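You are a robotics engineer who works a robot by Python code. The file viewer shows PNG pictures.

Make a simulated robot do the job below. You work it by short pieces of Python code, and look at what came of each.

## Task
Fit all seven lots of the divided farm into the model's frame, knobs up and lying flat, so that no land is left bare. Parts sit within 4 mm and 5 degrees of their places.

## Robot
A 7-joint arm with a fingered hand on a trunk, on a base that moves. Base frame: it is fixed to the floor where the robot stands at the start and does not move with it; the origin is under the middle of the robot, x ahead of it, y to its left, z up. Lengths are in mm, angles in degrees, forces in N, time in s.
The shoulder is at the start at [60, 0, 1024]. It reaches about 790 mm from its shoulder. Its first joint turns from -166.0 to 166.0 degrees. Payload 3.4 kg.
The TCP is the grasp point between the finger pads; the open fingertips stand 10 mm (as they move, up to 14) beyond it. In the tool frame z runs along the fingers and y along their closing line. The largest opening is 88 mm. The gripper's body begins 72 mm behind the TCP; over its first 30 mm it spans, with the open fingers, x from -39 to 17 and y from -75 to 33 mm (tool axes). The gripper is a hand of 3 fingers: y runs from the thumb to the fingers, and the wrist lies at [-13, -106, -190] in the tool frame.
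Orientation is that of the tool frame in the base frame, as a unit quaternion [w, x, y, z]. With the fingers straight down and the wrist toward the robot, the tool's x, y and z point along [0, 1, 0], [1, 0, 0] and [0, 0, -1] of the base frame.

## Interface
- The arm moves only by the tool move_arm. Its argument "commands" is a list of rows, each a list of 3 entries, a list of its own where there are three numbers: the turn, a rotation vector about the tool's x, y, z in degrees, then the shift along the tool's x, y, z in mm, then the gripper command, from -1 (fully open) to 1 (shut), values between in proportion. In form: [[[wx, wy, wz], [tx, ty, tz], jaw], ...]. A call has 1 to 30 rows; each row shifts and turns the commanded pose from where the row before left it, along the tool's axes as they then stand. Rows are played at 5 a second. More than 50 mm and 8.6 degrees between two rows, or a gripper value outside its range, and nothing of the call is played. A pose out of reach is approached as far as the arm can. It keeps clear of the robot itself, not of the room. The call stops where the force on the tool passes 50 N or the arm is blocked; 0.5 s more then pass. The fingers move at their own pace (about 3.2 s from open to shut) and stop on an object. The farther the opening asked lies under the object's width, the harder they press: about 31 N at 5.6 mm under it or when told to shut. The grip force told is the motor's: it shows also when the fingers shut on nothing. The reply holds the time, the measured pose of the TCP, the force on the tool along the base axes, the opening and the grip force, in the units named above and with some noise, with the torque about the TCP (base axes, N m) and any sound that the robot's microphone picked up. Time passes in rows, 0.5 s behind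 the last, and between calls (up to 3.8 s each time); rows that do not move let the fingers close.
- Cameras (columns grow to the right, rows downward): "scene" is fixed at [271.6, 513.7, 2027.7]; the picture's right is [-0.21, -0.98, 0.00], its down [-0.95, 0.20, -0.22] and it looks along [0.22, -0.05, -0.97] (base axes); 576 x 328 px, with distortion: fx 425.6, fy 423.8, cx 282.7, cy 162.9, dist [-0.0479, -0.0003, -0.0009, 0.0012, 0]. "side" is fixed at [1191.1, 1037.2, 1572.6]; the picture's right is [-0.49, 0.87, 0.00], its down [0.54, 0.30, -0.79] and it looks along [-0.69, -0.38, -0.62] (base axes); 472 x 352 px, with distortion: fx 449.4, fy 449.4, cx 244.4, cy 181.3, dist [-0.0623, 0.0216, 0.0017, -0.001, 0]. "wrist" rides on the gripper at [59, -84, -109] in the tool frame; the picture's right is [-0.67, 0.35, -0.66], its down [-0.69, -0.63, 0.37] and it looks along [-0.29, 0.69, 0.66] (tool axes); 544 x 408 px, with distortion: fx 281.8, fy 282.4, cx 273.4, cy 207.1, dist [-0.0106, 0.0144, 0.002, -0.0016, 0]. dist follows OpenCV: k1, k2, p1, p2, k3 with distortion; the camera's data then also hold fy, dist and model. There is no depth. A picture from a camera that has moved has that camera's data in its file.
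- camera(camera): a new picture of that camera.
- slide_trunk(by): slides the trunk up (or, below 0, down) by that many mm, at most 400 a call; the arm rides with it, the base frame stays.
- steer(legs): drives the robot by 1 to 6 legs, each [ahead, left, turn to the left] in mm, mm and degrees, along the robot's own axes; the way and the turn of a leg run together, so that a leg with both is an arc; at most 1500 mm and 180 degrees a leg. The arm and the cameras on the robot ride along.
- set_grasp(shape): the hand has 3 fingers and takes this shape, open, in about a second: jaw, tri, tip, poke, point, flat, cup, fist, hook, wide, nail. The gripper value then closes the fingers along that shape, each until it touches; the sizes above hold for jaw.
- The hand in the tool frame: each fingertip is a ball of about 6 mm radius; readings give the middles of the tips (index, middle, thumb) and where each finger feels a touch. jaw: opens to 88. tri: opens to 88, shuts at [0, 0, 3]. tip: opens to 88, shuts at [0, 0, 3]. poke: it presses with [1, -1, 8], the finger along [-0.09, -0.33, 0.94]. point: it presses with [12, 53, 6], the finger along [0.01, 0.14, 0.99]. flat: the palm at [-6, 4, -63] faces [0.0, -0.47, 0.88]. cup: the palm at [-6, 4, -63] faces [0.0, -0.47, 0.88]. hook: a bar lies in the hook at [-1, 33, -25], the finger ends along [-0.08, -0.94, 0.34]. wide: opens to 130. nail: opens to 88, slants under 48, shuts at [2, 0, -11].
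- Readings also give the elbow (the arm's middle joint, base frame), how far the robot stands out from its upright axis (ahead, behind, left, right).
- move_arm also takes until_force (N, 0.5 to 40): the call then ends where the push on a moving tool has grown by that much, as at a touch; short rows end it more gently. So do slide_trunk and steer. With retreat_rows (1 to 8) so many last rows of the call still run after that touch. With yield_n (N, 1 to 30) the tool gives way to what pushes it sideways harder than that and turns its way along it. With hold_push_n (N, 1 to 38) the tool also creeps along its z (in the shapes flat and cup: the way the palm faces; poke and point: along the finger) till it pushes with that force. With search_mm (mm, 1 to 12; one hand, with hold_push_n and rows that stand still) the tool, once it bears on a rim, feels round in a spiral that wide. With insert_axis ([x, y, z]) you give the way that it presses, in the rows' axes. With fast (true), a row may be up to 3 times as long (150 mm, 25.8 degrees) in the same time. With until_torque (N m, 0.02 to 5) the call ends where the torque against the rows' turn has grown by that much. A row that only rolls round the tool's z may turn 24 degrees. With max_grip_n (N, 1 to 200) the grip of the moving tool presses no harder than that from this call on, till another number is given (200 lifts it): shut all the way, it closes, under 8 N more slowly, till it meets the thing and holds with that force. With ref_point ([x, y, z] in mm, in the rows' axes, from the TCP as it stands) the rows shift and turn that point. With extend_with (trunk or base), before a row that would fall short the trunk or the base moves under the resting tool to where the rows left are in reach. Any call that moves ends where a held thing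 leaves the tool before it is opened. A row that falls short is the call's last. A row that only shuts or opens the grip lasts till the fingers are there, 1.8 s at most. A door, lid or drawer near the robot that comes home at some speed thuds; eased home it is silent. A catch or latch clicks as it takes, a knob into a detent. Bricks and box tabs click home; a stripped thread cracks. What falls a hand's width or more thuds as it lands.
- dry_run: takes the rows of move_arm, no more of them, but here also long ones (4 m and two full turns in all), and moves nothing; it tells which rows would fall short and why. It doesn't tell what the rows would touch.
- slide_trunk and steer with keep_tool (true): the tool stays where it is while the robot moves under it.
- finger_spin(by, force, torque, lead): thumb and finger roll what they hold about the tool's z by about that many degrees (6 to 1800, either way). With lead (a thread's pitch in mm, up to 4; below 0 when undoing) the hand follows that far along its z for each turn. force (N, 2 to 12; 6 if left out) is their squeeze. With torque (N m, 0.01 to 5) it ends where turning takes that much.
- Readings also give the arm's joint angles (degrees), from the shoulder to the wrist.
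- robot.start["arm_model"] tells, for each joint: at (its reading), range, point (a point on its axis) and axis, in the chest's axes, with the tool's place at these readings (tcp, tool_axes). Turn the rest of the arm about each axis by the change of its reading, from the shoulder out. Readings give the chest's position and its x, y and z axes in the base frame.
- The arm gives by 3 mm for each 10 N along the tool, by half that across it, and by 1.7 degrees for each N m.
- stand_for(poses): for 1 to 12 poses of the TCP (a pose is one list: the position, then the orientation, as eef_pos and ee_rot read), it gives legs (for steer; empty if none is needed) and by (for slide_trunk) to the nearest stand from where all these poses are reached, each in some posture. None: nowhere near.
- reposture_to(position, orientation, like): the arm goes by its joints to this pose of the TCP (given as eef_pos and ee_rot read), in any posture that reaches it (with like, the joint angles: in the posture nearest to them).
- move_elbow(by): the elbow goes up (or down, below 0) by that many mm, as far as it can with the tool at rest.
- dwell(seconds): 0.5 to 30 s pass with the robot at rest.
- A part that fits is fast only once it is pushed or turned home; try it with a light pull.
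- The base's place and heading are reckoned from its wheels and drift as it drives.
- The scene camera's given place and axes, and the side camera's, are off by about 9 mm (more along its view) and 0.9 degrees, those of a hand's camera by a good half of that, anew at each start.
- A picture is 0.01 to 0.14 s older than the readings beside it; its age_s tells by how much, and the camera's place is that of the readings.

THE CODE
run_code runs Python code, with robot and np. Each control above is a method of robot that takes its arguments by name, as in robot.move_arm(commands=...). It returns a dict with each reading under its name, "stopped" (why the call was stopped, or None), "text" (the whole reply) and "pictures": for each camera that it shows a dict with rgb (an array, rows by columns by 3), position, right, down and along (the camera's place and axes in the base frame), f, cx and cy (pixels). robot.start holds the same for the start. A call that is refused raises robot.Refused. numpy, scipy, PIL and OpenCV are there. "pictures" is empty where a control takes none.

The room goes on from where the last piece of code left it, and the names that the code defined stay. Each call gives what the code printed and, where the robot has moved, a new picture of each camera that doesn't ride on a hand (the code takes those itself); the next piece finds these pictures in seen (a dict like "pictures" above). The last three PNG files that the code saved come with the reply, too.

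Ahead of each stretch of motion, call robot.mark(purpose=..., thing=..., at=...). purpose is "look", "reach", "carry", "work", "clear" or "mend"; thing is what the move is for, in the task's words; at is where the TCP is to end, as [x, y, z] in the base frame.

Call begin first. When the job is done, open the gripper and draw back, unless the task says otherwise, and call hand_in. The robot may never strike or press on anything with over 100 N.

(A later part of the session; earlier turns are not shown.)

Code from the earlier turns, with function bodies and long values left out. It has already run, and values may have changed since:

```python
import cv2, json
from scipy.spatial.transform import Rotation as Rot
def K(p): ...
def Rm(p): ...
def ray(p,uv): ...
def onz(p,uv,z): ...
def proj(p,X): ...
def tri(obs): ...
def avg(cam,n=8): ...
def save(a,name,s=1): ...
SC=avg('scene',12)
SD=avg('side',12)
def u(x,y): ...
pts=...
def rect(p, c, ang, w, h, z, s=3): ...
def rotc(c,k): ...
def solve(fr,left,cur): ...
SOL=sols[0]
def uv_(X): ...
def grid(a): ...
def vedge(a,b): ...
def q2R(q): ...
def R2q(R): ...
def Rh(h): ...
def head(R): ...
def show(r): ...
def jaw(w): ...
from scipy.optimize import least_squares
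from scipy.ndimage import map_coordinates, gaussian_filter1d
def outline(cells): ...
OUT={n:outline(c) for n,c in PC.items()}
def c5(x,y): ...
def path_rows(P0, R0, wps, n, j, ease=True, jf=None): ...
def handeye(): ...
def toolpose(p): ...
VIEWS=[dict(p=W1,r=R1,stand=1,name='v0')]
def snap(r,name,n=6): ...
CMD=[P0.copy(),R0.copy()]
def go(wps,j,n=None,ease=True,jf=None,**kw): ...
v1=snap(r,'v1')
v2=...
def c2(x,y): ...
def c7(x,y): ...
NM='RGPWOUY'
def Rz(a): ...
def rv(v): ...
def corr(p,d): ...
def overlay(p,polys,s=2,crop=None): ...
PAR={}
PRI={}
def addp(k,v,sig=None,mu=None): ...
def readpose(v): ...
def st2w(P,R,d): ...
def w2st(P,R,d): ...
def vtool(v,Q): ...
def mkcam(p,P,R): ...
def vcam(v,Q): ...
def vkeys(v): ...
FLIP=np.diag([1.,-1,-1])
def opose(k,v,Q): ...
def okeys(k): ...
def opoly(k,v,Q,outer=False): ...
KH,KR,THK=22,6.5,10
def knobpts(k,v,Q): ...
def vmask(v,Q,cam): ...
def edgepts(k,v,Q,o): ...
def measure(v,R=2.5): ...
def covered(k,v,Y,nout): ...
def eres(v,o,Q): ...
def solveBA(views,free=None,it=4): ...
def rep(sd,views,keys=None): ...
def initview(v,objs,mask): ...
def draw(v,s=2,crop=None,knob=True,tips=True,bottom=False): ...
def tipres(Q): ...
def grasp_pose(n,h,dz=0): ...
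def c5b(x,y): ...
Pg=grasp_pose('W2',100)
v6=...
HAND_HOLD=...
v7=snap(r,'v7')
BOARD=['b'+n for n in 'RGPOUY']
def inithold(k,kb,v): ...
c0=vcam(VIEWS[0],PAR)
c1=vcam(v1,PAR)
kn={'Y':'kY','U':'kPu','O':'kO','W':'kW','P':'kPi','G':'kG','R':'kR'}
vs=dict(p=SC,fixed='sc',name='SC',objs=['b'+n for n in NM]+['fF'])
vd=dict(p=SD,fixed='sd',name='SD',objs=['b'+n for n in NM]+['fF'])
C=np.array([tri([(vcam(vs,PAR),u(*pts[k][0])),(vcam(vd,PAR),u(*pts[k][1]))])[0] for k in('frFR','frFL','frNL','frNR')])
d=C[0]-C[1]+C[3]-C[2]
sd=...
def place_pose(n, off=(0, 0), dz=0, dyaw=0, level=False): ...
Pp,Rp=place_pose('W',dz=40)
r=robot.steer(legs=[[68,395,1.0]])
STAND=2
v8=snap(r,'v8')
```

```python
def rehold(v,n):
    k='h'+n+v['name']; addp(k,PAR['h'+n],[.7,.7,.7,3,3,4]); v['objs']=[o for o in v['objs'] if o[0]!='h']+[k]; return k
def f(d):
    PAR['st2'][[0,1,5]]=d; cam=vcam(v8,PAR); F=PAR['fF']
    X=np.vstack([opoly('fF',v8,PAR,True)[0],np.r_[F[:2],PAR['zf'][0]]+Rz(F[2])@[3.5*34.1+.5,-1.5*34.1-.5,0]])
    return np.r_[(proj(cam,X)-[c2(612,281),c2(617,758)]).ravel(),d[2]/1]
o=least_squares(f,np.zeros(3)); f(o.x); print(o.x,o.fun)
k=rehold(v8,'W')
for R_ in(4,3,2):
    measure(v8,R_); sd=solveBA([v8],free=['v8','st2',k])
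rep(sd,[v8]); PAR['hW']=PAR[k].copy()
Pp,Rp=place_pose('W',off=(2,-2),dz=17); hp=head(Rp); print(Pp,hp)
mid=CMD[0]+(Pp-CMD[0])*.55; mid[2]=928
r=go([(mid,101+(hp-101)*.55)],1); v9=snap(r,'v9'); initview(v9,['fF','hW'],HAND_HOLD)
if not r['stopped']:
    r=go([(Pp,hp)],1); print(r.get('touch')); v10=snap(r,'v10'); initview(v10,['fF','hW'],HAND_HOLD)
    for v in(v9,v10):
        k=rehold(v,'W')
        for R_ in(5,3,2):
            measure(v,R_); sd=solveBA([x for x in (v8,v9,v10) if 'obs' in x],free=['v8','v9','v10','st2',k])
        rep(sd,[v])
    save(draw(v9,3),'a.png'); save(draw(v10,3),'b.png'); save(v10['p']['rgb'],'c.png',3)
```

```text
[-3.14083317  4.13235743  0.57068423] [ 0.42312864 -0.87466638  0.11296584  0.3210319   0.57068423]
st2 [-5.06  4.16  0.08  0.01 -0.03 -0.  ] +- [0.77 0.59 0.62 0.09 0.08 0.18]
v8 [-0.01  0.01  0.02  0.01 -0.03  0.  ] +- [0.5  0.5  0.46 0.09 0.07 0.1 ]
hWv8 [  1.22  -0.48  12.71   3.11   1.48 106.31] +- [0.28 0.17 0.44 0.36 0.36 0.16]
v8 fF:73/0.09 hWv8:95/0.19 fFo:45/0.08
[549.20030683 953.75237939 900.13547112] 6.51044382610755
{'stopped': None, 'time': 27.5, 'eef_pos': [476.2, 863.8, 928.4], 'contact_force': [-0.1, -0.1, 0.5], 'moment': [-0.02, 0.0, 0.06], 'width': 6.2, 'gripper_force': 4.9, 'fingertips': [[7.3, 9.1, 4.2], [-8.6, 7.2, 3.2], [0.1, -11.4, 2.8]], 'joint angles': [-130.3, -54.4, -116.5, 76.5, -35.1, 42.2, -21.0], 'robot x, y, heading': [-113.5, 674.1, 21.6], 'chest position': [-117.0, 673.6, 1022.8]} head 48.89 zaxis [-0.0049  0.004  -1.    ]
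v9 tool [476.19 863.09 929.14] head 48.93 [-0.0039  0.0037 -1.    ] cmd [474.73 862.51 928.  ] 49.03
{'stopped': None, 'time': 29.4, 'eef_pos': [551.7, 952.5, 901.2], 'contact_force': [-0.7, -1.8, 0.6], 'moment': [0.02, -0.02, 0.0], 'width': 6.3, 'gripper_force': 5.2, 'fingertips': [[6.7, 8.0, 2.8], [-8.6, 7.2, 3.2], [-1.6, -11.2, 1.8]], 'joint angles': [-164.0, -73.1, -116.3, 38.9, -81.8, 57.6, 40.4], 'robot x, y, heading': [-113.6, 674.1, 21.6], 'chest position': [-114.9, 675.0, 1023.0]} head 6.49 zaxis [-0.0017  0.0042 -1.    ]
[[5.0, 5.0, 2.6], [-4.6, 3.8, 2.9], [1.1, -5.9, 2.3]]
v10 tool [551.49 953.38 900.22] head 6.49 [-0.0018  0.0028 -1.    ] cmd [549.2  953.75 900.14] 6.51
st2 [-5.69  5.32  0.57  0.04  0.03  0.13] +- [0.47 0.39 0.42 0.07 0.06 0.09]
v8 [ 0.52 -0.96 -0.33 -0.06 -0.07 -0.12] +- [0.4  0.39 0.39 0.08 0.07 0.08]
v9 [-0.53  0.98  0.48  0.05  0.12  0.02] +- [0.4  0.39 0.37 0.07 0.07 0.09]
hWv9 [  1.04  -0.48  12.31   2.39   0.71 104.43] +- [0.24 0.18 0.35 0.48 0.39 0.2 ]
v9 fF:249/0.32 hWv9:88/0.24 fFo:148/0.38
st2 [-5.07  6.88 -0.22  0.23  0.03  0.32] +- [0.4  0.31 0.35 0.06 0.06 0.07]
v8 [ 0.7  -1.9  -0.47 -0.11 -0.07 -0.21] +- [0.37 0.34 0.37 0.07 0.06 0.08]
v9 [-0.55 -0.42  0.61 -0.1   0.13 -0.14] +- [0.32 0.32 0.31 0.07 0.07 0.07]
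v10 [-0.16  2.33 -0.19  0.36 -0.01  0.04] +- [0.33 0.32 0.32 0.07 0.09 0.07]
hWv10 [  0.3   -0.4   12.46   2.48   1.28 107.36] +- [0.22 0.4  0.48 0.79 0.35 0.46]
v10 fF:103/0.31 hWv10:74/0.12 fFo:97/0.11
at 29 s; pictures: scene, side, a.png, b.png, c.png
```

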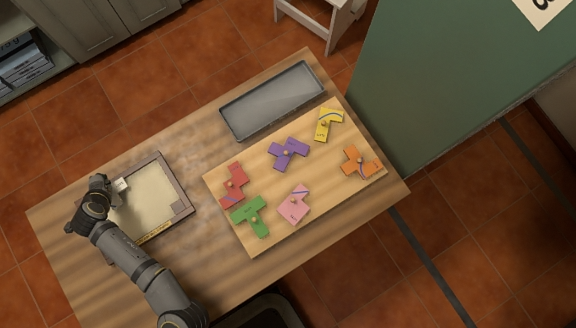

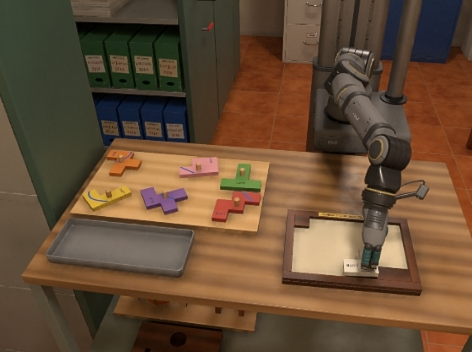

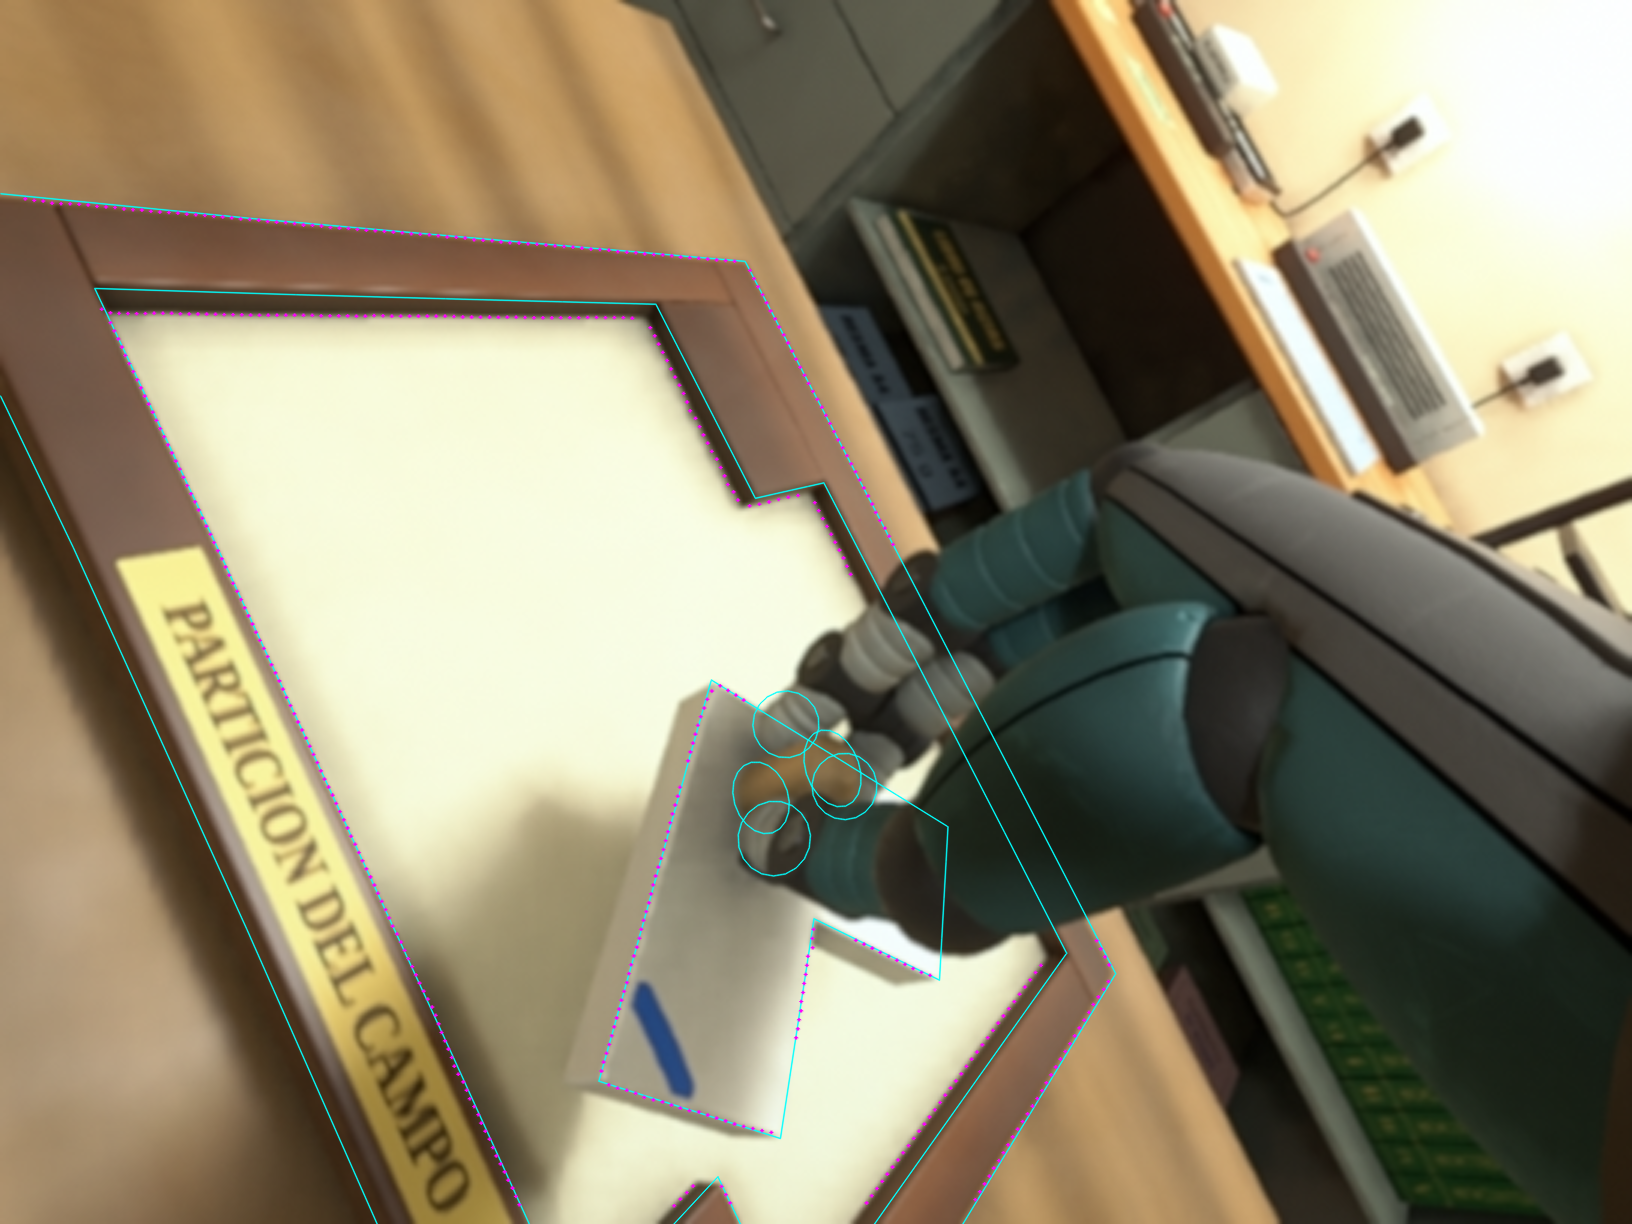

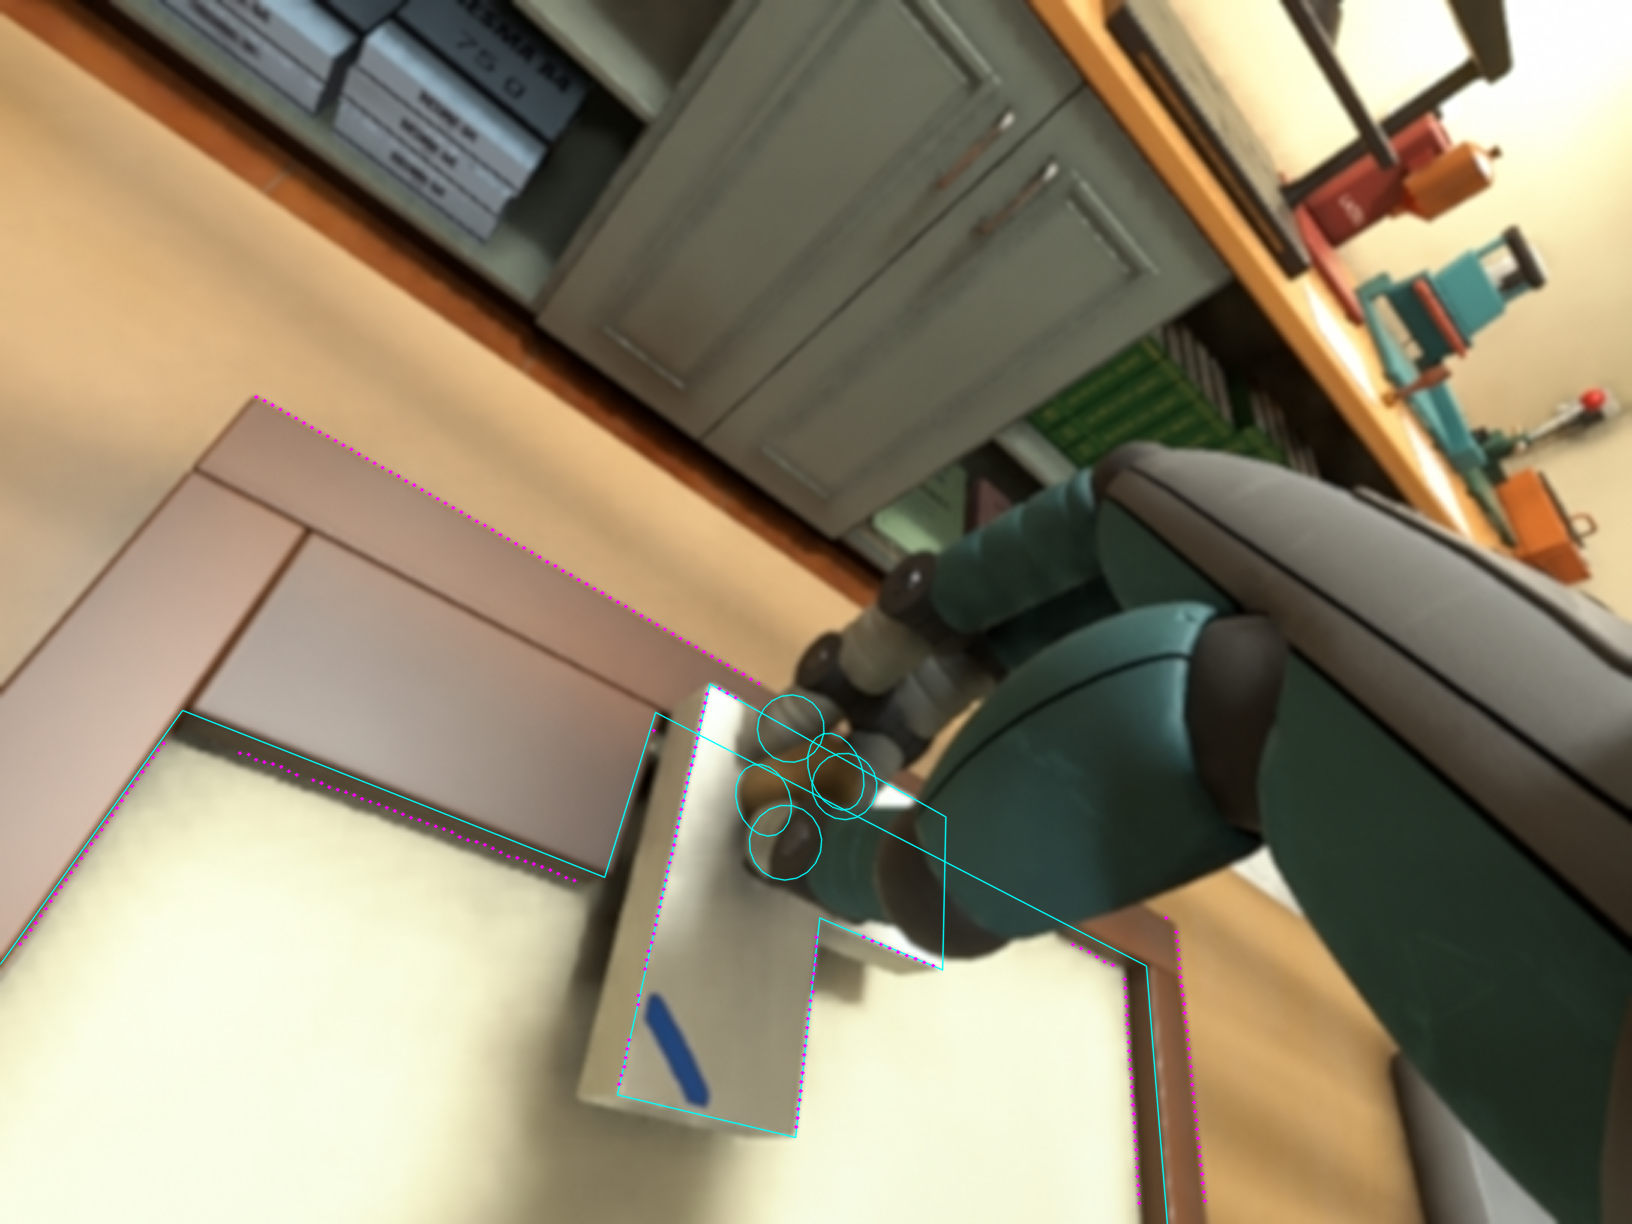

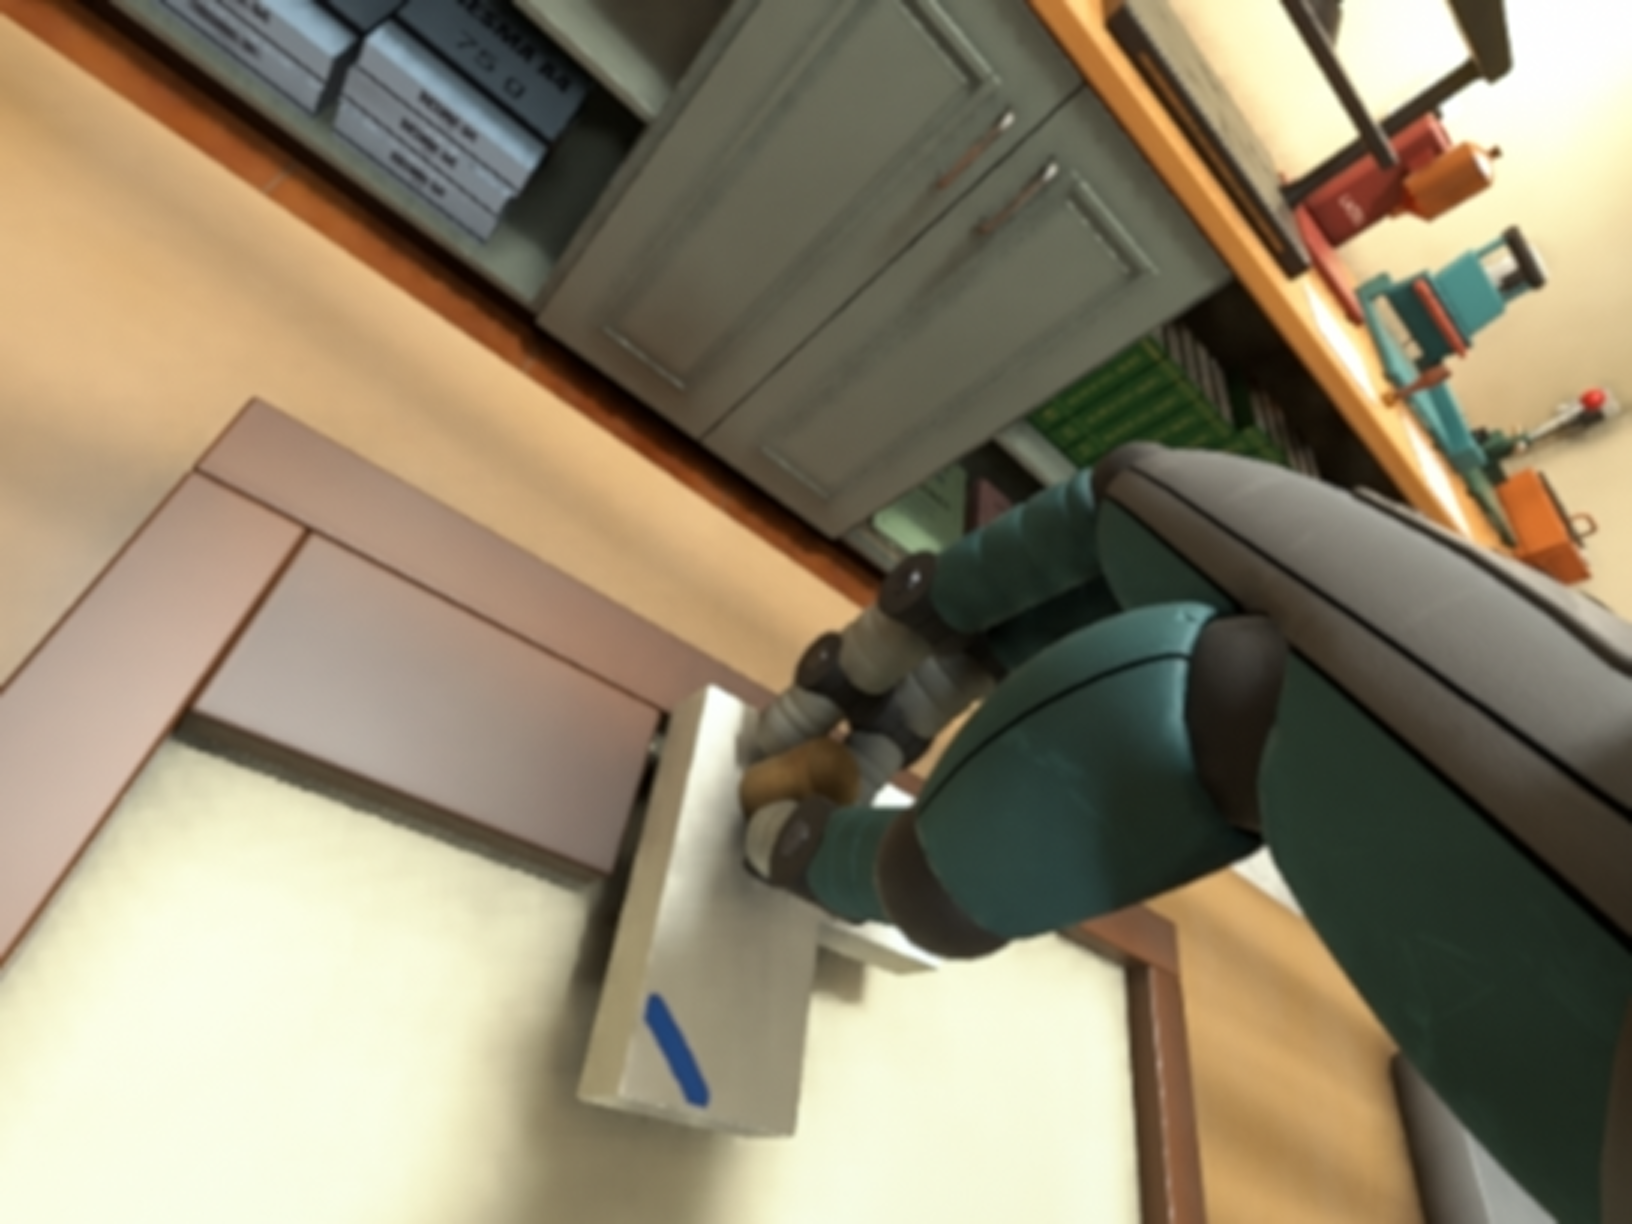

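```python
addp('fin',np.zeros(8),1.0); addp('fout',np.zeros(4),.5); addp('bias_sat',[0],.5); addp('fgap',[1.0],1.0)
print(OUT['F'][0])
_okeys=okeys
def okeys(k): return _okeys(k)+(['fin','fout'] if k=='fF' else [])+['bias_sat']
def opoly(k,v,Q,outer=False):
    P,R=opose(k,v,Q); V,N=OUT[k[1]]
    if k!='fF': return np.c_[V*Q['cell'][0]+N*Q['gap'][0],np.zeros(len(V))]@R.T+P
    if outer: V=np.array([[-3.5,-2.5],[3.5,-2.5],[3.5,2.5],[-3.5,2.5]]); g=Q['fw'][0]+Q['fout']
    else: g=Q['fgap'][0]+Q['fin']
    d=np.sign(np.roll(V,-1,0)-V); o=np.c_[d[:,1],-d[:,0]]*g[:,None]
    return np.c_[V*Q['cell'][0]+o+np.roll(o,1,0),np.zeros(len(V))]@R.T+P
def edgepts(k,v,Q,o):
    X=opoly(k,v,Q,o['outer']); A=X[o['e']]; B=np.roll(X,-1,0)[o['e']]; Y=A+(B-A)*o['t'][:,None]
    if k=='fF': Y[:,2]-=o['low']*Q['fdep'][0]
    elif k[0]=='h': Y-=o['low'][:,None]*THK*opose(k,v,Q)[1][:,2]
    return Y
def measure(v,R=2.5):
    Q=PAR; cam=vcam(v,Q); m1,m2=vmask(v,Q,cam); img=v['p']['rgb']; H,W=img.shape[:2]; v['obs']=[]
    ts=np.arange(-R-2,R+2.01,.25); fx=v.get('fixed')
    tops={}
    for k in v['objs']:
        if k[0]=='f' and k!='fF':
            X=opoly(k,v,Q)
            if (((X-cam['position'])@cam['along'])>20).all(): tops[k]=proj(cam,X).astype(np.float32)
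    for k,outer in [(k,False) for k in v['objs']]+([('fF',True)] if 'fF' in v['objs'] else []):
        if k in v.get('skip',[]): continue
        m=m1 if k[0]=='h' else m2
        X=opoly(k,v,Q,outer); rec=[]; dn=-opose(k,v,Q)[1][:,2]*(Q['fdep'][0] if k=='fF' else THK)
        for e,(A,B) in enumerate(zip(X,np.roll(X,-1,0))):
            L=np.linalg.norm(B-A); nout=np.cross(B-A,[0,0,1])/L
            tt=np.linspace(0,1,int(L*3)); Y=A+(B-A)*tt[:,None]; cc=(Y-cam['position'])@Rm(cam).T
            ok=(cc[:,2]>30)&(np.abs(cc[:,0])<1.1*cc[:,2])&(np.abs(cc[:,1])<.9*cc[:,2])
            if ok.sum()<6: continue
            tt=tt[ok];Y=Y[ok]; uv=proj(cam,Y); sl=np.r_[0,np.cumsum(np.linalg.norm(np.diff(uv,axis=0),axis=1))]
            mg=2 if fx else 3.5
            if sl[-1]<2*mg: continue
            facing=(cam['position']-A)@nout>0
            inner=(k=='fF' and not outer); sidevis=(not facing) if inner else facing
            if outer and facing: continue
            lows=[0]
            if inner and sidevis: lows=[1] if fx else [0,1]
            if k[0]=='h' and sidevis: lows=[0,1]
            for low in lows:
              for sv in np.linspace(mg,sl[-1]-mg,int((sl[-1]-2*mg)/3)+1):
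                t=np.interp(sv,sl,tt); Y0=A+(B-A)*t
                if k[0]=='f' and not outer and covered(k,v,Y0,nout): continue
                if low: Y0=Y0+dn
                p0,p1,p2,p3=proj(cam,[Y0,Y0+(B-A)/L,Y0+nout,Y0+dn]); tg=(p1-p0)/np.linalg.norm(p1-p0); nn=np.array([tg[1],-tg[0]]); nn*=np.sign(nn@(p2-p0))
                if not(6<p0[0]<W-7 and 6<p0[1]<H-7) or m[int(round(p0[1])),int(round(p0[0]))]: continue
                if sidevis and abs((p3-p0)@nn)<3.5 and not fx: continue
                if k[0]=='f' and any(kk!=k and cv2.pointPolygonTest(T,(float(p0[0]),float(p0[1])),True)>-2.5 for kk,T in tops.items()): continue
                S=p0+ts[:,None,None]*nn+np.array([-1,0,1])[None,:,None]*tg
                pr=np.stack([map_coordinates(img[...,c],[S[...,1],S[...,0]],order=1).mean(1) for c in range(3)],1)
                d=gaussian_filter1d(pr,2,axis=0,order=1)*4; lum=d@[.3,.59,.11]; g=np.sqrt(lum**2+.25*((d-lum[:,None])**2).sum(1))
                if inner: g=g*((lum>0) if (sidevis and not low) else (lum<0))
                elif outer: g=g*(lum>0)
                elif sidevis and not low and k[0]!='h': g=g*(lum<0)
                cand=[i for i in range(8,len(ts)-8) if g[i]>=g[i-1] and g[i]>g[i+1] and g[i]>3.5]
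                if not cand: continue
                i=max(cand,key=lambda i:g[i]*np.exp(-ts[i]**2/(2*R*R*.5)))
                off=ts[i]+.25*.5*(g[i-1]-g[i+1])/(g[i-1]-2*g[i]+g[i+1])
                li,lo=pr[i-8]@[.3,.59,.11],pr[i+8]@[.3,.59,.11]
                sat=np.clip((li-215)/35,0,1)-np.clip((lo-215)/35,0,1)
                rec.append((e,t,*(p0+off*nn),*nn,(li-lo)/(li+lo),low,min(1,g[i]/10)*(.5 if (inner and low) else 1),sat))
        if rec:
            a=np.array(rec,float); v['obs'].append(dict(k=k,outer=outer,e=a[:,0].astype(int),t=a[:,1],uv=a[:,2:4],n=a[:,4:6],c=a[:,6],low=a[:,7],w=a[:,8],sat=a[:,9]))
def eres(v,o,Q):
    uv=proj(vcam(v,Q),edgepts(o['k'],v,Q,o)); e=((o['uv']-uv)*o['n']).sum(1)
    return e-Q['bias_s'][0]*o['c'] if v.get('fixed') else e-Q['bias_w'][0]*o['c']-Q['bias_sat'][0]*o['sat']
k=rehold(v7,'W')
USE=[v for v in VIEWS if v['name']!='v6']
for v in USE: PRI[v['name']]=(np.zeros(6),np.array([.7]*3+[.1]*3))
for R_ in(3,2.5,2):
    for v in USE+[vs,vd]: measure(v,R_ if not v.get('fixed') else 1.5)
    sd=solveBA(USE+[vs,vd])
rep(sd,USE,['he','cell','gap','zb','bias_w','bias_sat','st2','fF','zf','fgap','fin','fdep','fw','fout','v8','v9','v10','hWv7','hWv8','hWv9','hWv10'])
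def edgerep(v,k):
    for o in v['obs']:
        if o['k']==k:
            e=eres(v,o,PAR); print(v['name'],k,'outer' if o['outer'] else '',' '.join('e%d%s:%d/%.2f'%(i,'L'*int(l),m.sum(),np.median(e[m])) for i in np.unique(o['e']) for l in(0,1) for m in[(o['e']==i)&(o['low']==l)] if m.any()))
for v in(v8,v9,v10): edgerep(v,'fF'); edgerep(v,'hW'+v['name'])
save(draw(v10,4,(0,120,400,408)),'a.png'); g=255*(v10['p']['rgb']/255)**.7; save(g[150:320,30:230],'b.png',7); save(255*(v9['p']['rgb'][60:200,0:290]/255)**.7,'c.png',5)
```

```text
[[-3.5 -2.5]
 [ 2.5 -2.5]
 [ 2.5 -1.5]
 [ 3.5 -1.5]
 [ 3.5  2.5]
 [-1.5  2.5]
 [-1.5  1.5]
 [-3.5  1.5]]
he [ 0.37  1.16  2.78 -0.09  0.2   0.63] +- [0.45 0.46 0.49 0.11 0.08 0.12]
cell [33.85] +- [0.1]
gap [0.53] +- [0.04]
zb [874.74] +- [0.5]
bias_w [0.78] +- [0.09]
bias_sat [-0.04] +- [0.05]
st2 [-0.83  1.88 -0.13  0.    0.02  0.2 ] +- [1.56 1.47 0.59 0.07 0.07 0.15]
fF [499.39 898.16 -67.69] +- [1.64 1.5  0.21]
zf [869.53] +- [0.59]
fgap [0.73] +- [0.38]
fin [-0.26  0.02 -0.04 -0.18  0.   -0.09  0.26 -0.  ] +- [0.5  0.48 0.53 0.46 0.5  0.69 0.5  0.48]
fdep [8.96] +- [0.15]
fw [17.92] +- [0.39]
fout [ 0.05  0.03 -0.09  0.01] +- [0.45 0.41 0.39 0.41]
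v8 [ 0.85 -0.54  0.03 -0.04  0.01 -0.04] +- [0.58 0.59 0.48 0.08 0.07 0.09]
v9 [-0.5  -0.3   0.39 -0.04 -0.03 -0.01] +- [0.44 0.44 0.41 0.07 0.07 0.07]
v10 [-0.36  0.85 -0.49  0.09  0.01 -0.03] +- [0.55 0.57 0.43 0.08 0.09 0.08]
hWv7 [  1.34  -0.41  12.95   4.02  -0.61 103.05] +- [0.31 0.29 0.41 0.22 0.28 0.21]
hWv8 [  2.11  -0.69  12.51   3.25   2.37 105.54] +- [0.32 0.3  0.45 0.24 0.32 0.22]
hWv9 [  1.4   -0.44  13.13   2.81   0.99 103.62] +- [0.31 0.3  0.42 0.3  0.33 0.23]
hWv10 [  1.74  -1.16  11.55   3.34   2.69 106.54] +- [0.32 0.3  0.43 0.24 0.31 0.22]
v0 bR:45/0.11 bG:68/0.11 bP:47/0.09 bW:28/0.28 bO:14/0.10 bU:42/0.11
v1 bR:51/0.10 bG:77/0.12 bP:69/0.11 bW:48/0.10 bO:41/0.09 bU:1/0.02 bY:43/0.12 fF:81/0.27 fFo:28/0.36
v2 bR:10/0.11 bG:51/0.09 bP:74/0.07 bW:74/0.06 bU:42/0.08 fF:68/0.32 fFo:19/0.27
v3 bR:13/0.05 bG:55/0.07 bP:57/0.09 bW2:87/0.13 bU:58/0.08
v4 bR:17/0.15 bG:58/0.08 bP:63/0.10 bW2:77/0.12 bU:32/0.07 bY:2/0.16
v5 bR:21/0.12 bG:61/0.09 bP:64/0.15 bW2:84/0.17 bU:37/0.13 bY:1/0.10
v7 bR:18/0.15 bG:57/0.07 bP:69/0.10 bU:31/0.13 bY:5/0.06 fF:71/0.33 hWv7:176/0.30 fFo:26/0.42
v8 fF:108/0.11 hWv8:166/0.24 fFo:44/0.11
v9 fF:369/0.20 hWv9:160/0.22 fFo:148/0.13
v10 fF:156/0.45 hWv10:152/0.22 fFo:135/0.12
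v8 fF  e0:3/0.16 e1:3/-0.11 e2:13/0.02 e3:17/-0.01 e4:33/-0.06 e4L:32/0.09 e7:4/-0.29 e7L:3/0.16
v8 fF outer e2:33/0.05 e3:11/0.07
v8 hWv8  e0:45/-0.03 e0L:45/0.10 e1:19/0.03 e1L:18/-0.05 e2:22/0.17 e3:9/0.05 e3L:4/1.10 e5:4/-0.95
v9 fF  e0:109/-0.01 e1:3/0.14 e1L:3/0.23 e2:2/-0.05 e3:33/0.10 e3L:33/-0.20 e4:9/-0.09 e4L:10/-0.07 e6:23/-0.07 e6L:23/0.09 e7:61/0.05 e7L:60/-0.22
v9 fF outer e1:29/-0.12 e2:39/0.03 e3:80/0.01
v9 hWv9  e0:43/0.00 e0L:42/0.06 e1:19/0.30 e1L:19/-0.08 e2:13/0.11 e3:10/-0.12 e3L:11/0.29 e5:3/-0.11
v10 fF  e3:26/-0.23 e3L:27/0.41 e4:6/0.12 e4L:6/-1.43 e5:1/-0.27 e6:49/0.04 e6L:41/-1.16
v10 fF outer e1:31/0.16 e2:65/-0.01 e3:39/0.03
v10 hWv10  e0:39/-0.15 e0L:46/0.11 e1:17/0.08 e1L:7/-0.03 e2:22/0.09 e3:9/-0.39 e3L:8/0.21 e5:4/-1.58
at 29 s; pictures: a.png, b.png, c.png
```

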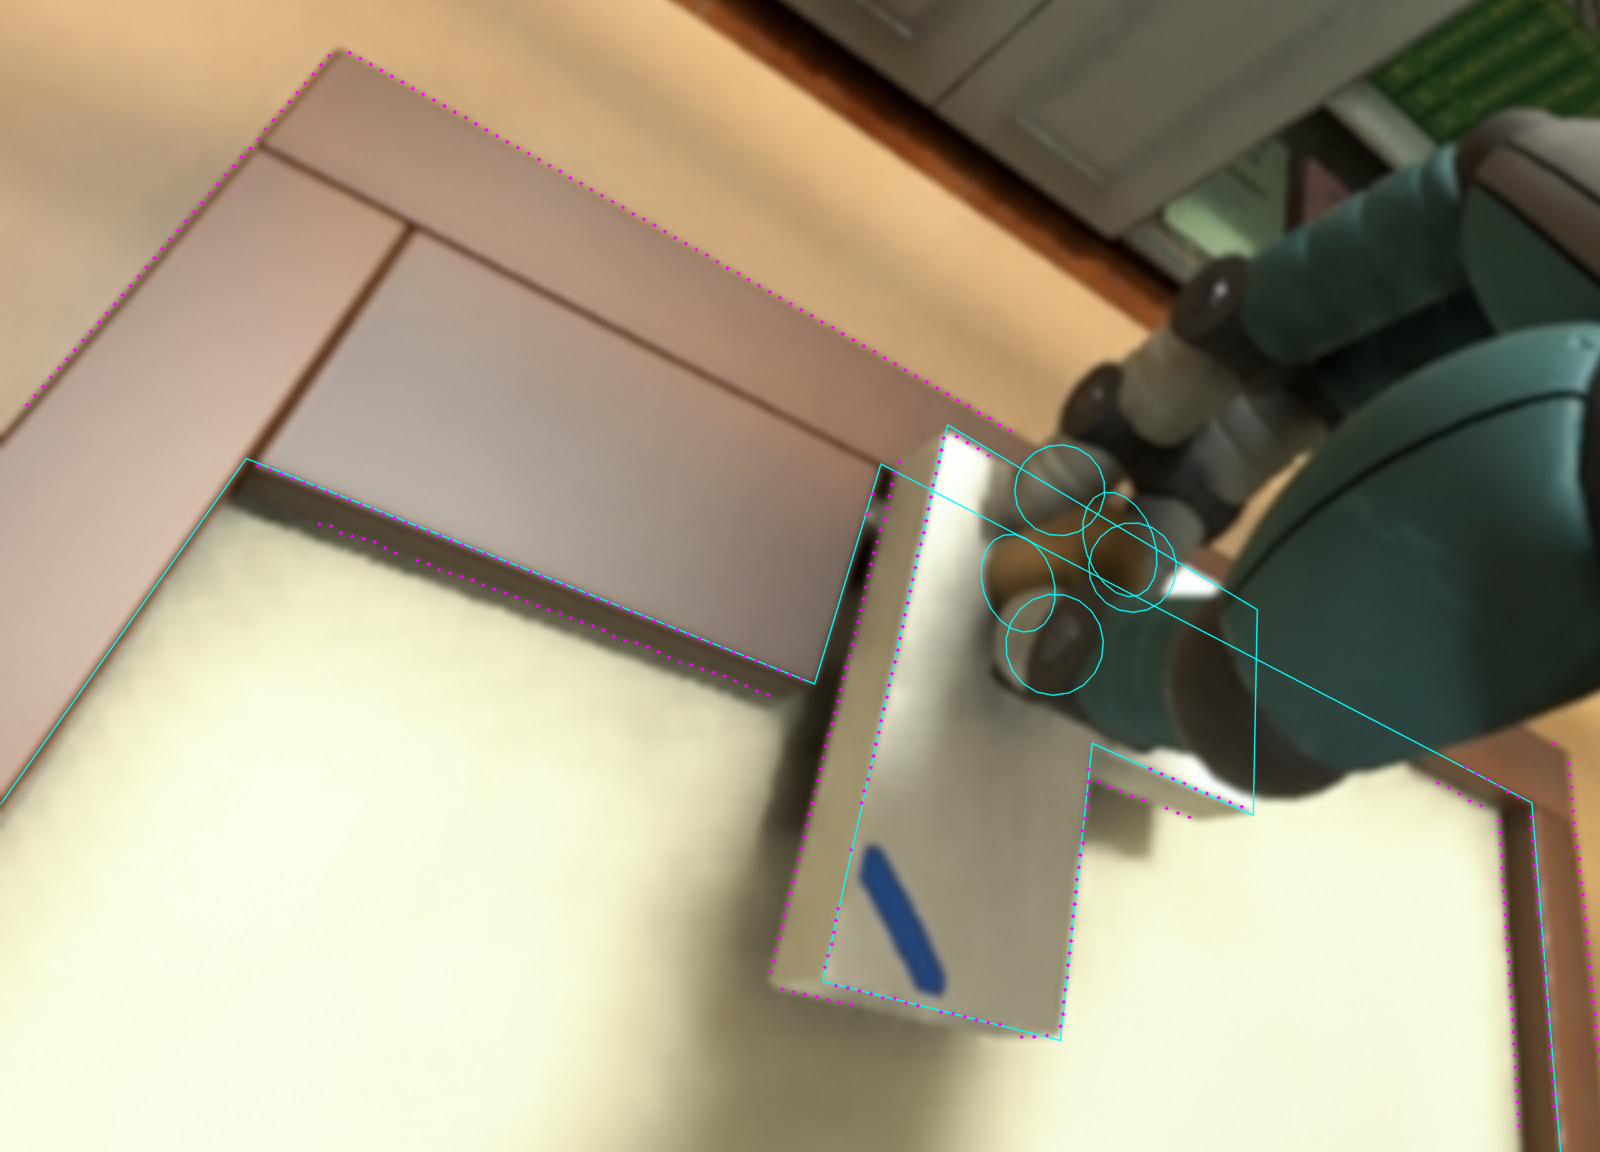

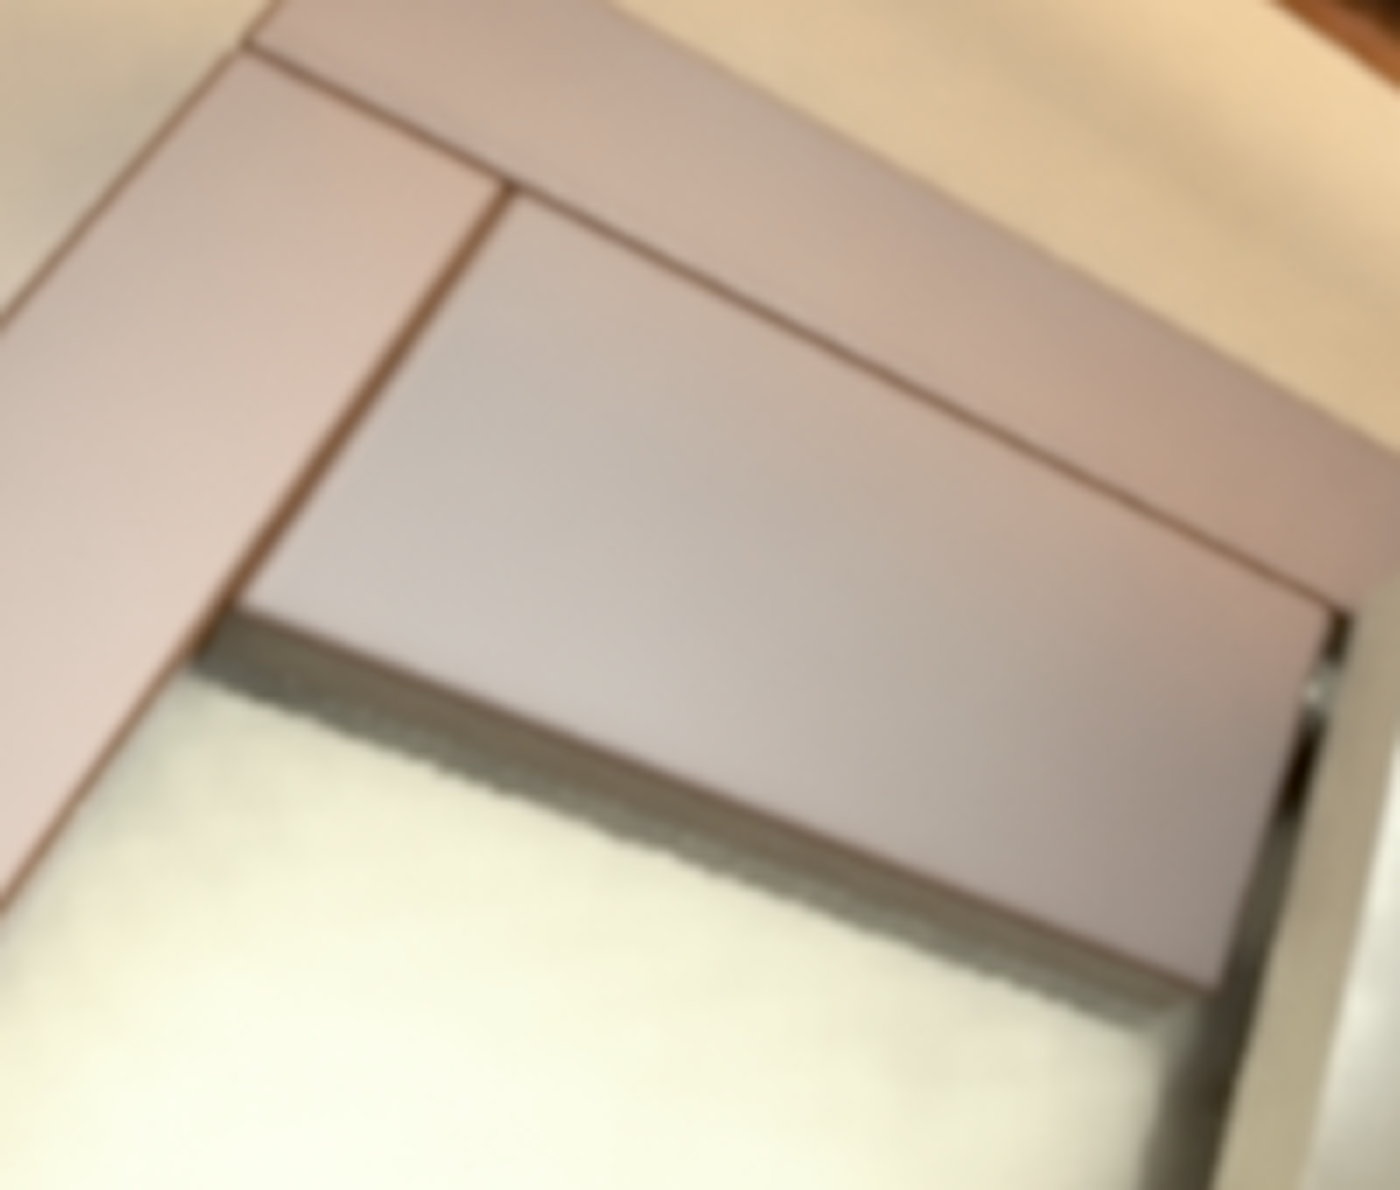

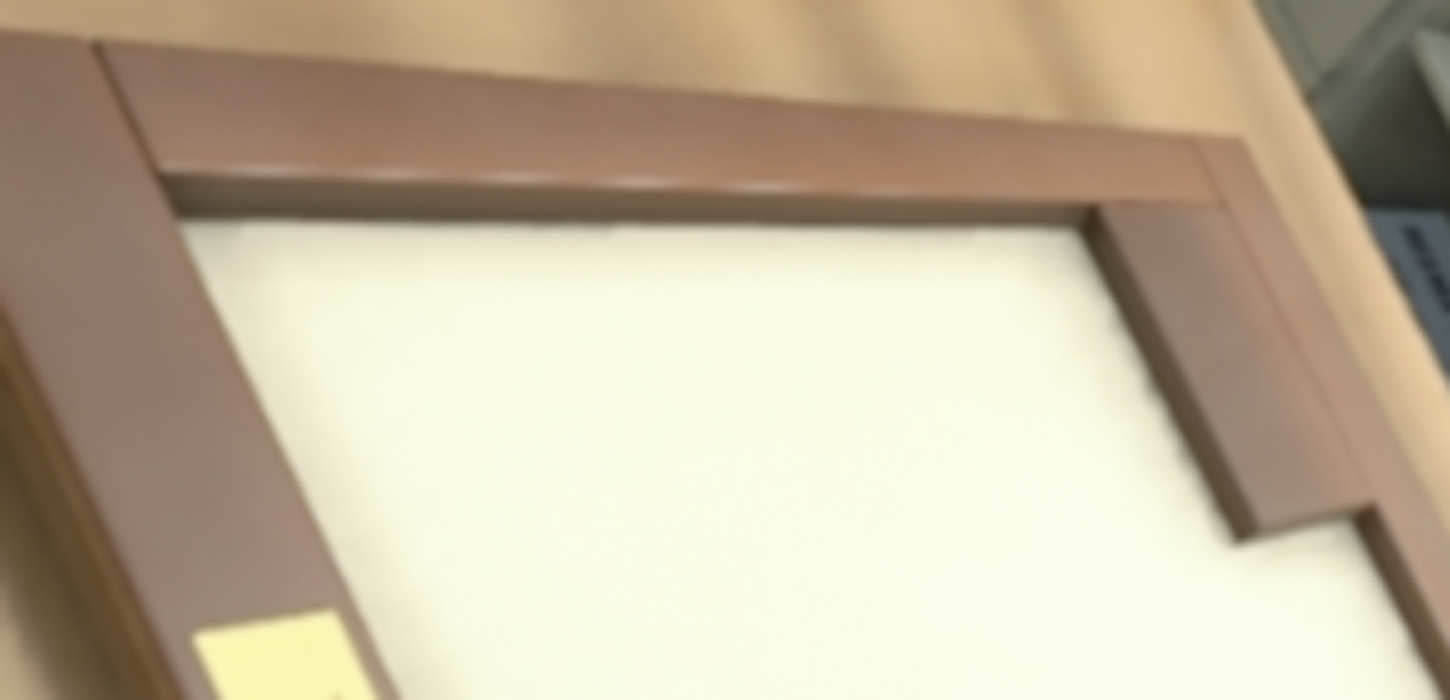

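```python
addp('cell',[34],.03); addp('fin',np.zeros(8),.15); addp('fout',np.zeros(4),.15); addp('fdep',[8.5],1); addp('bias_sat',[0],.001)
_measure=measure
def measure(v,R=2.5):
    _measure(v,R)
    for o in v['obs']:
        if o['k']=='fF': o['w']=o['w']*np.where(o['low']>0,.2,.7)*(.4 if v['name'] in('v1','v2','v7','SC','SD') else 1)
for R_ in(2,2):
    for v in USE+[vs,vd]: measure(v,R_ if not v.get('fixed') else 1.5)
    sd=solveBA(USE+[vs,vd])
rep(sd,USE[-3:],['he','cell','gap','zb','bias_w','st2','fF','zf','fgap','fin','fdep','fw','fout','v8','v9','v10','hWv7','hWv8','hWv9','hWv10'])
addp('zp',[PAR['zf'][0]+2.0],2)
def relpose(v,k):
    n=k[1]; P,R=opose(k,v,PAR); F=PAR['fF']; (x,y),kk=SOL[n]; Pm=P-R[:,2]*THK*.7
    d=Rz(-F[2])@(Pm-np.r_[F[:2],0])-[(x-3)*PAR['cell'][0],(y-2)*PAR['cell'][0],0]
    yaw=(np.degrees(np.arctan2(R[1,0]-R[0,1],R[0,0]+R[1,1]))-F[2]-90*kk+180)%360-180
    zz=opoly(k,v,PAR)[:,2]-PAR['zp'][0]
    print('%s off (%.2f, %.2f) yaw %.2f  height %.1f (%.1f..%.1f) tilt'%(k,d[0],d[1],yaw,P[2]-PAR['zp'][0],zz.min(),zz.max()),np.degrees(Rz(-F[2])@R[:,2])[:2].round(1))
    return np.array([d[0],d[1],P[2]-PAR['zp'][0],yaw])
def nudge(cur,tgt,n=4,j=1,**kw):
    # relative move from the measured lot pose to the wanted one; sideways part first
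    d=np.array(tgt,float)-cur; w=Rz(PAR['fF'][2]-PAR['st%d'%STAND][5])@d[:3]
    R=CMD[1]; rows=[]; fz=np.diff(np.r_[0,np.linspace(0,1,n+1)[1:]**1.2]); fl=np.zeros(n); m=max(1,n//2); fl[:m]=1/m
    for a,b in zip(fl,fz):
        Rn=Rz(d[3]*a)@R; rows.append([list(map(float,np.degrees(Rot.from_matrix(R.T@Rn).as_rotvec()))),list(map(float,R.T@(w*[a,a,b]))),j]); R=Rn
    r=robot.move_arm(commands=rows,**kw); CMD[0]=CMD[0]+w; CMD[1]=R; show(r); print(r.get('touch'))
    if r['stopped'] or 'short' in r['text'] or 'sound' in r['text']: print(r['text'])
    return r
PLACED=[]; NV=[10]
def newname(): NV[0]+=1; return 'v%d'%NV[0]
def lookheld(r,n,Rs=(4,3,2)):
    v=snap(r,newname()); initview(v,['fF']+['f'+m for m in PLACED],HAND_HOLD); PRI[v['name']]=(np.zeros(6),np.array([1.]*3+[.1]*3)); k=rehold(v,n)
    for R_ in Rs:
        measure(v,R_); sd=solveBA([v],free=[v['name'],k])
    rep(sd,[v]); PAR['h'+n]=PAR[k].copy(); return v,relpose(v,k)
cur=relpose(v10,'hWv10'); PAR['hW']=PAR['hWv10'].copy()
r=nudge(cur,[1.0,-1.0,3.5,0],n=5)
v,cur=lookheld(r,'W'); save(draw(v,4,(0,120,400,408)),'a.png')
```

```text
he [ 0.43  0.75  2.31 -0.06  0.16  0.6 ] +- [0.44 0.38 0.41 0.11 0.08 0.12]
cell [33.99] +- [0.03]
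gap [0.53] +- [0.04]
zb [874.46] +- [0.48]
bias_w [0.72] +- [0.09]
st2 [-0.84  3.99 -0.59  0.03  0.02  0.19] +- [2.11 1.36 0.65 0.07 0.07 0.43]
fF [499.43 900.44 -67.67] +- [1.74 1.31 0.46]
zf [869.04] +- [0.67]
fgap [0.51] +- [0.21]
fin [-0.05  0.03  0.04 -0.08 -0.04 -0.    0.11 -0.02] +- [0.13 0.14 0.14 0.12 0.13 0.15 0.13 0.13]
fdep [8.83] +- [0.52]
fw [17.67] +- [0.3]
fout [ 0.    0.05 -0.08  0.03] +- [0.15 0.13 0.13 0.13]
v8 [ 0.7  -0.66 -0.02 -0.04  0.01 -0.05] +- [0.58 0.59 0.5  0.08 0.08 0.09]
v9 [-0.42 -0.23  0.23 -0.03 -0.02 -0.02] +- [0.45 0.45 0.43 0.08 0.08 0.08]
v10 [-0.28  0.91 -0.5   0.12  0.02 -0.02] +- [0.55 0.58 0.44 0.08 0.09 0.08]
hWv7 [  1.3   -0.48  13.     4.07  -0.5  103.13] +- [0.31 0.29 0.41 0.22 0.28 0.21]
hWv8 [  2.08  -0.76  12.58   3.32   2.39 105.61] +- [0.32 0.29 0.45 0.24 0.32 0.22]
hWv9 [  1.39  -0.52  13.15   2.94   0.96 103.66] +- [0.31 0.29 0.41 0.29 0.32 0.23]
hWv10 [  1.77  -1.26  11.45   3.42   2.81 106.58] +- [0.32 0.29 0.43 0.24 0.32 0.22]
v8 fF:108/0.10 hWv8:166/0.25 fFo:44/0.13
v9 fF:369/0.22 hWv9:161/0.21 fFo:148/0.13
v10 fF:154/0.37 hWv10:154/0.24 fFo:135/0.15
hWv10 off (-2.40, -0.75) yaw 0.91  height 17.7 (13.5..21.1) tilt [4.  2.5]
{'stopped': None, 'time': 30.7, 'eef_pos': [552.2, 949.3, 887.5], 'contact_force': [-0.6, -0.7, 0.8], 'moment': [-0.01, 0.01, -0.02], 'width': 6.6, 'gripper_force': 5.4, 'fingertips': [[6.7, 8.0, 2.8], [-8.6, 7.2, 3.2], [0.2, -10.5, 2.0]], 'joint angles': [-163.6, -73.7, -117.4, 40.2, -82.7, 56.5, 42.9], 'robot x, y, heading': [-113.5, 674.1, 21.6], 'chest position': [-114.9, 675.0, 1023.0]} head 5.35 zaxis [-0.0001  0.0028 -1.    ]
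[[5.2, 5.1, 2.9], [-3.9, 4.0, 2.2], [0.2, -6.8, 1.8]]
v11 tool [552.04 951.96 887.95] head 5.46 [ 0.001   0.0025 -1.    ] cmd [550.25 950.51 885.9 ] 5.60
v11 [ 0.09  1.43  0.33  0.1   0.02 -0.04] +- [0.09 0.1  0.14 0.05 0.09 0.06]
hWv11 [  2.25  -1.32  10.52   2.94   2.48 106.34] +- [0.22 0.13 0.41 0.24 0.34 0.15]
v11 fF:159/0.39 hWv11:145/0.36 fFo:138/0.15
hWv11 off (0.00, -0.76) yaw -0.42  height 5.8 (2.2..8.6) tilt [3.5 2. ]
at 31 s; pictures: scene, side, a.png
```

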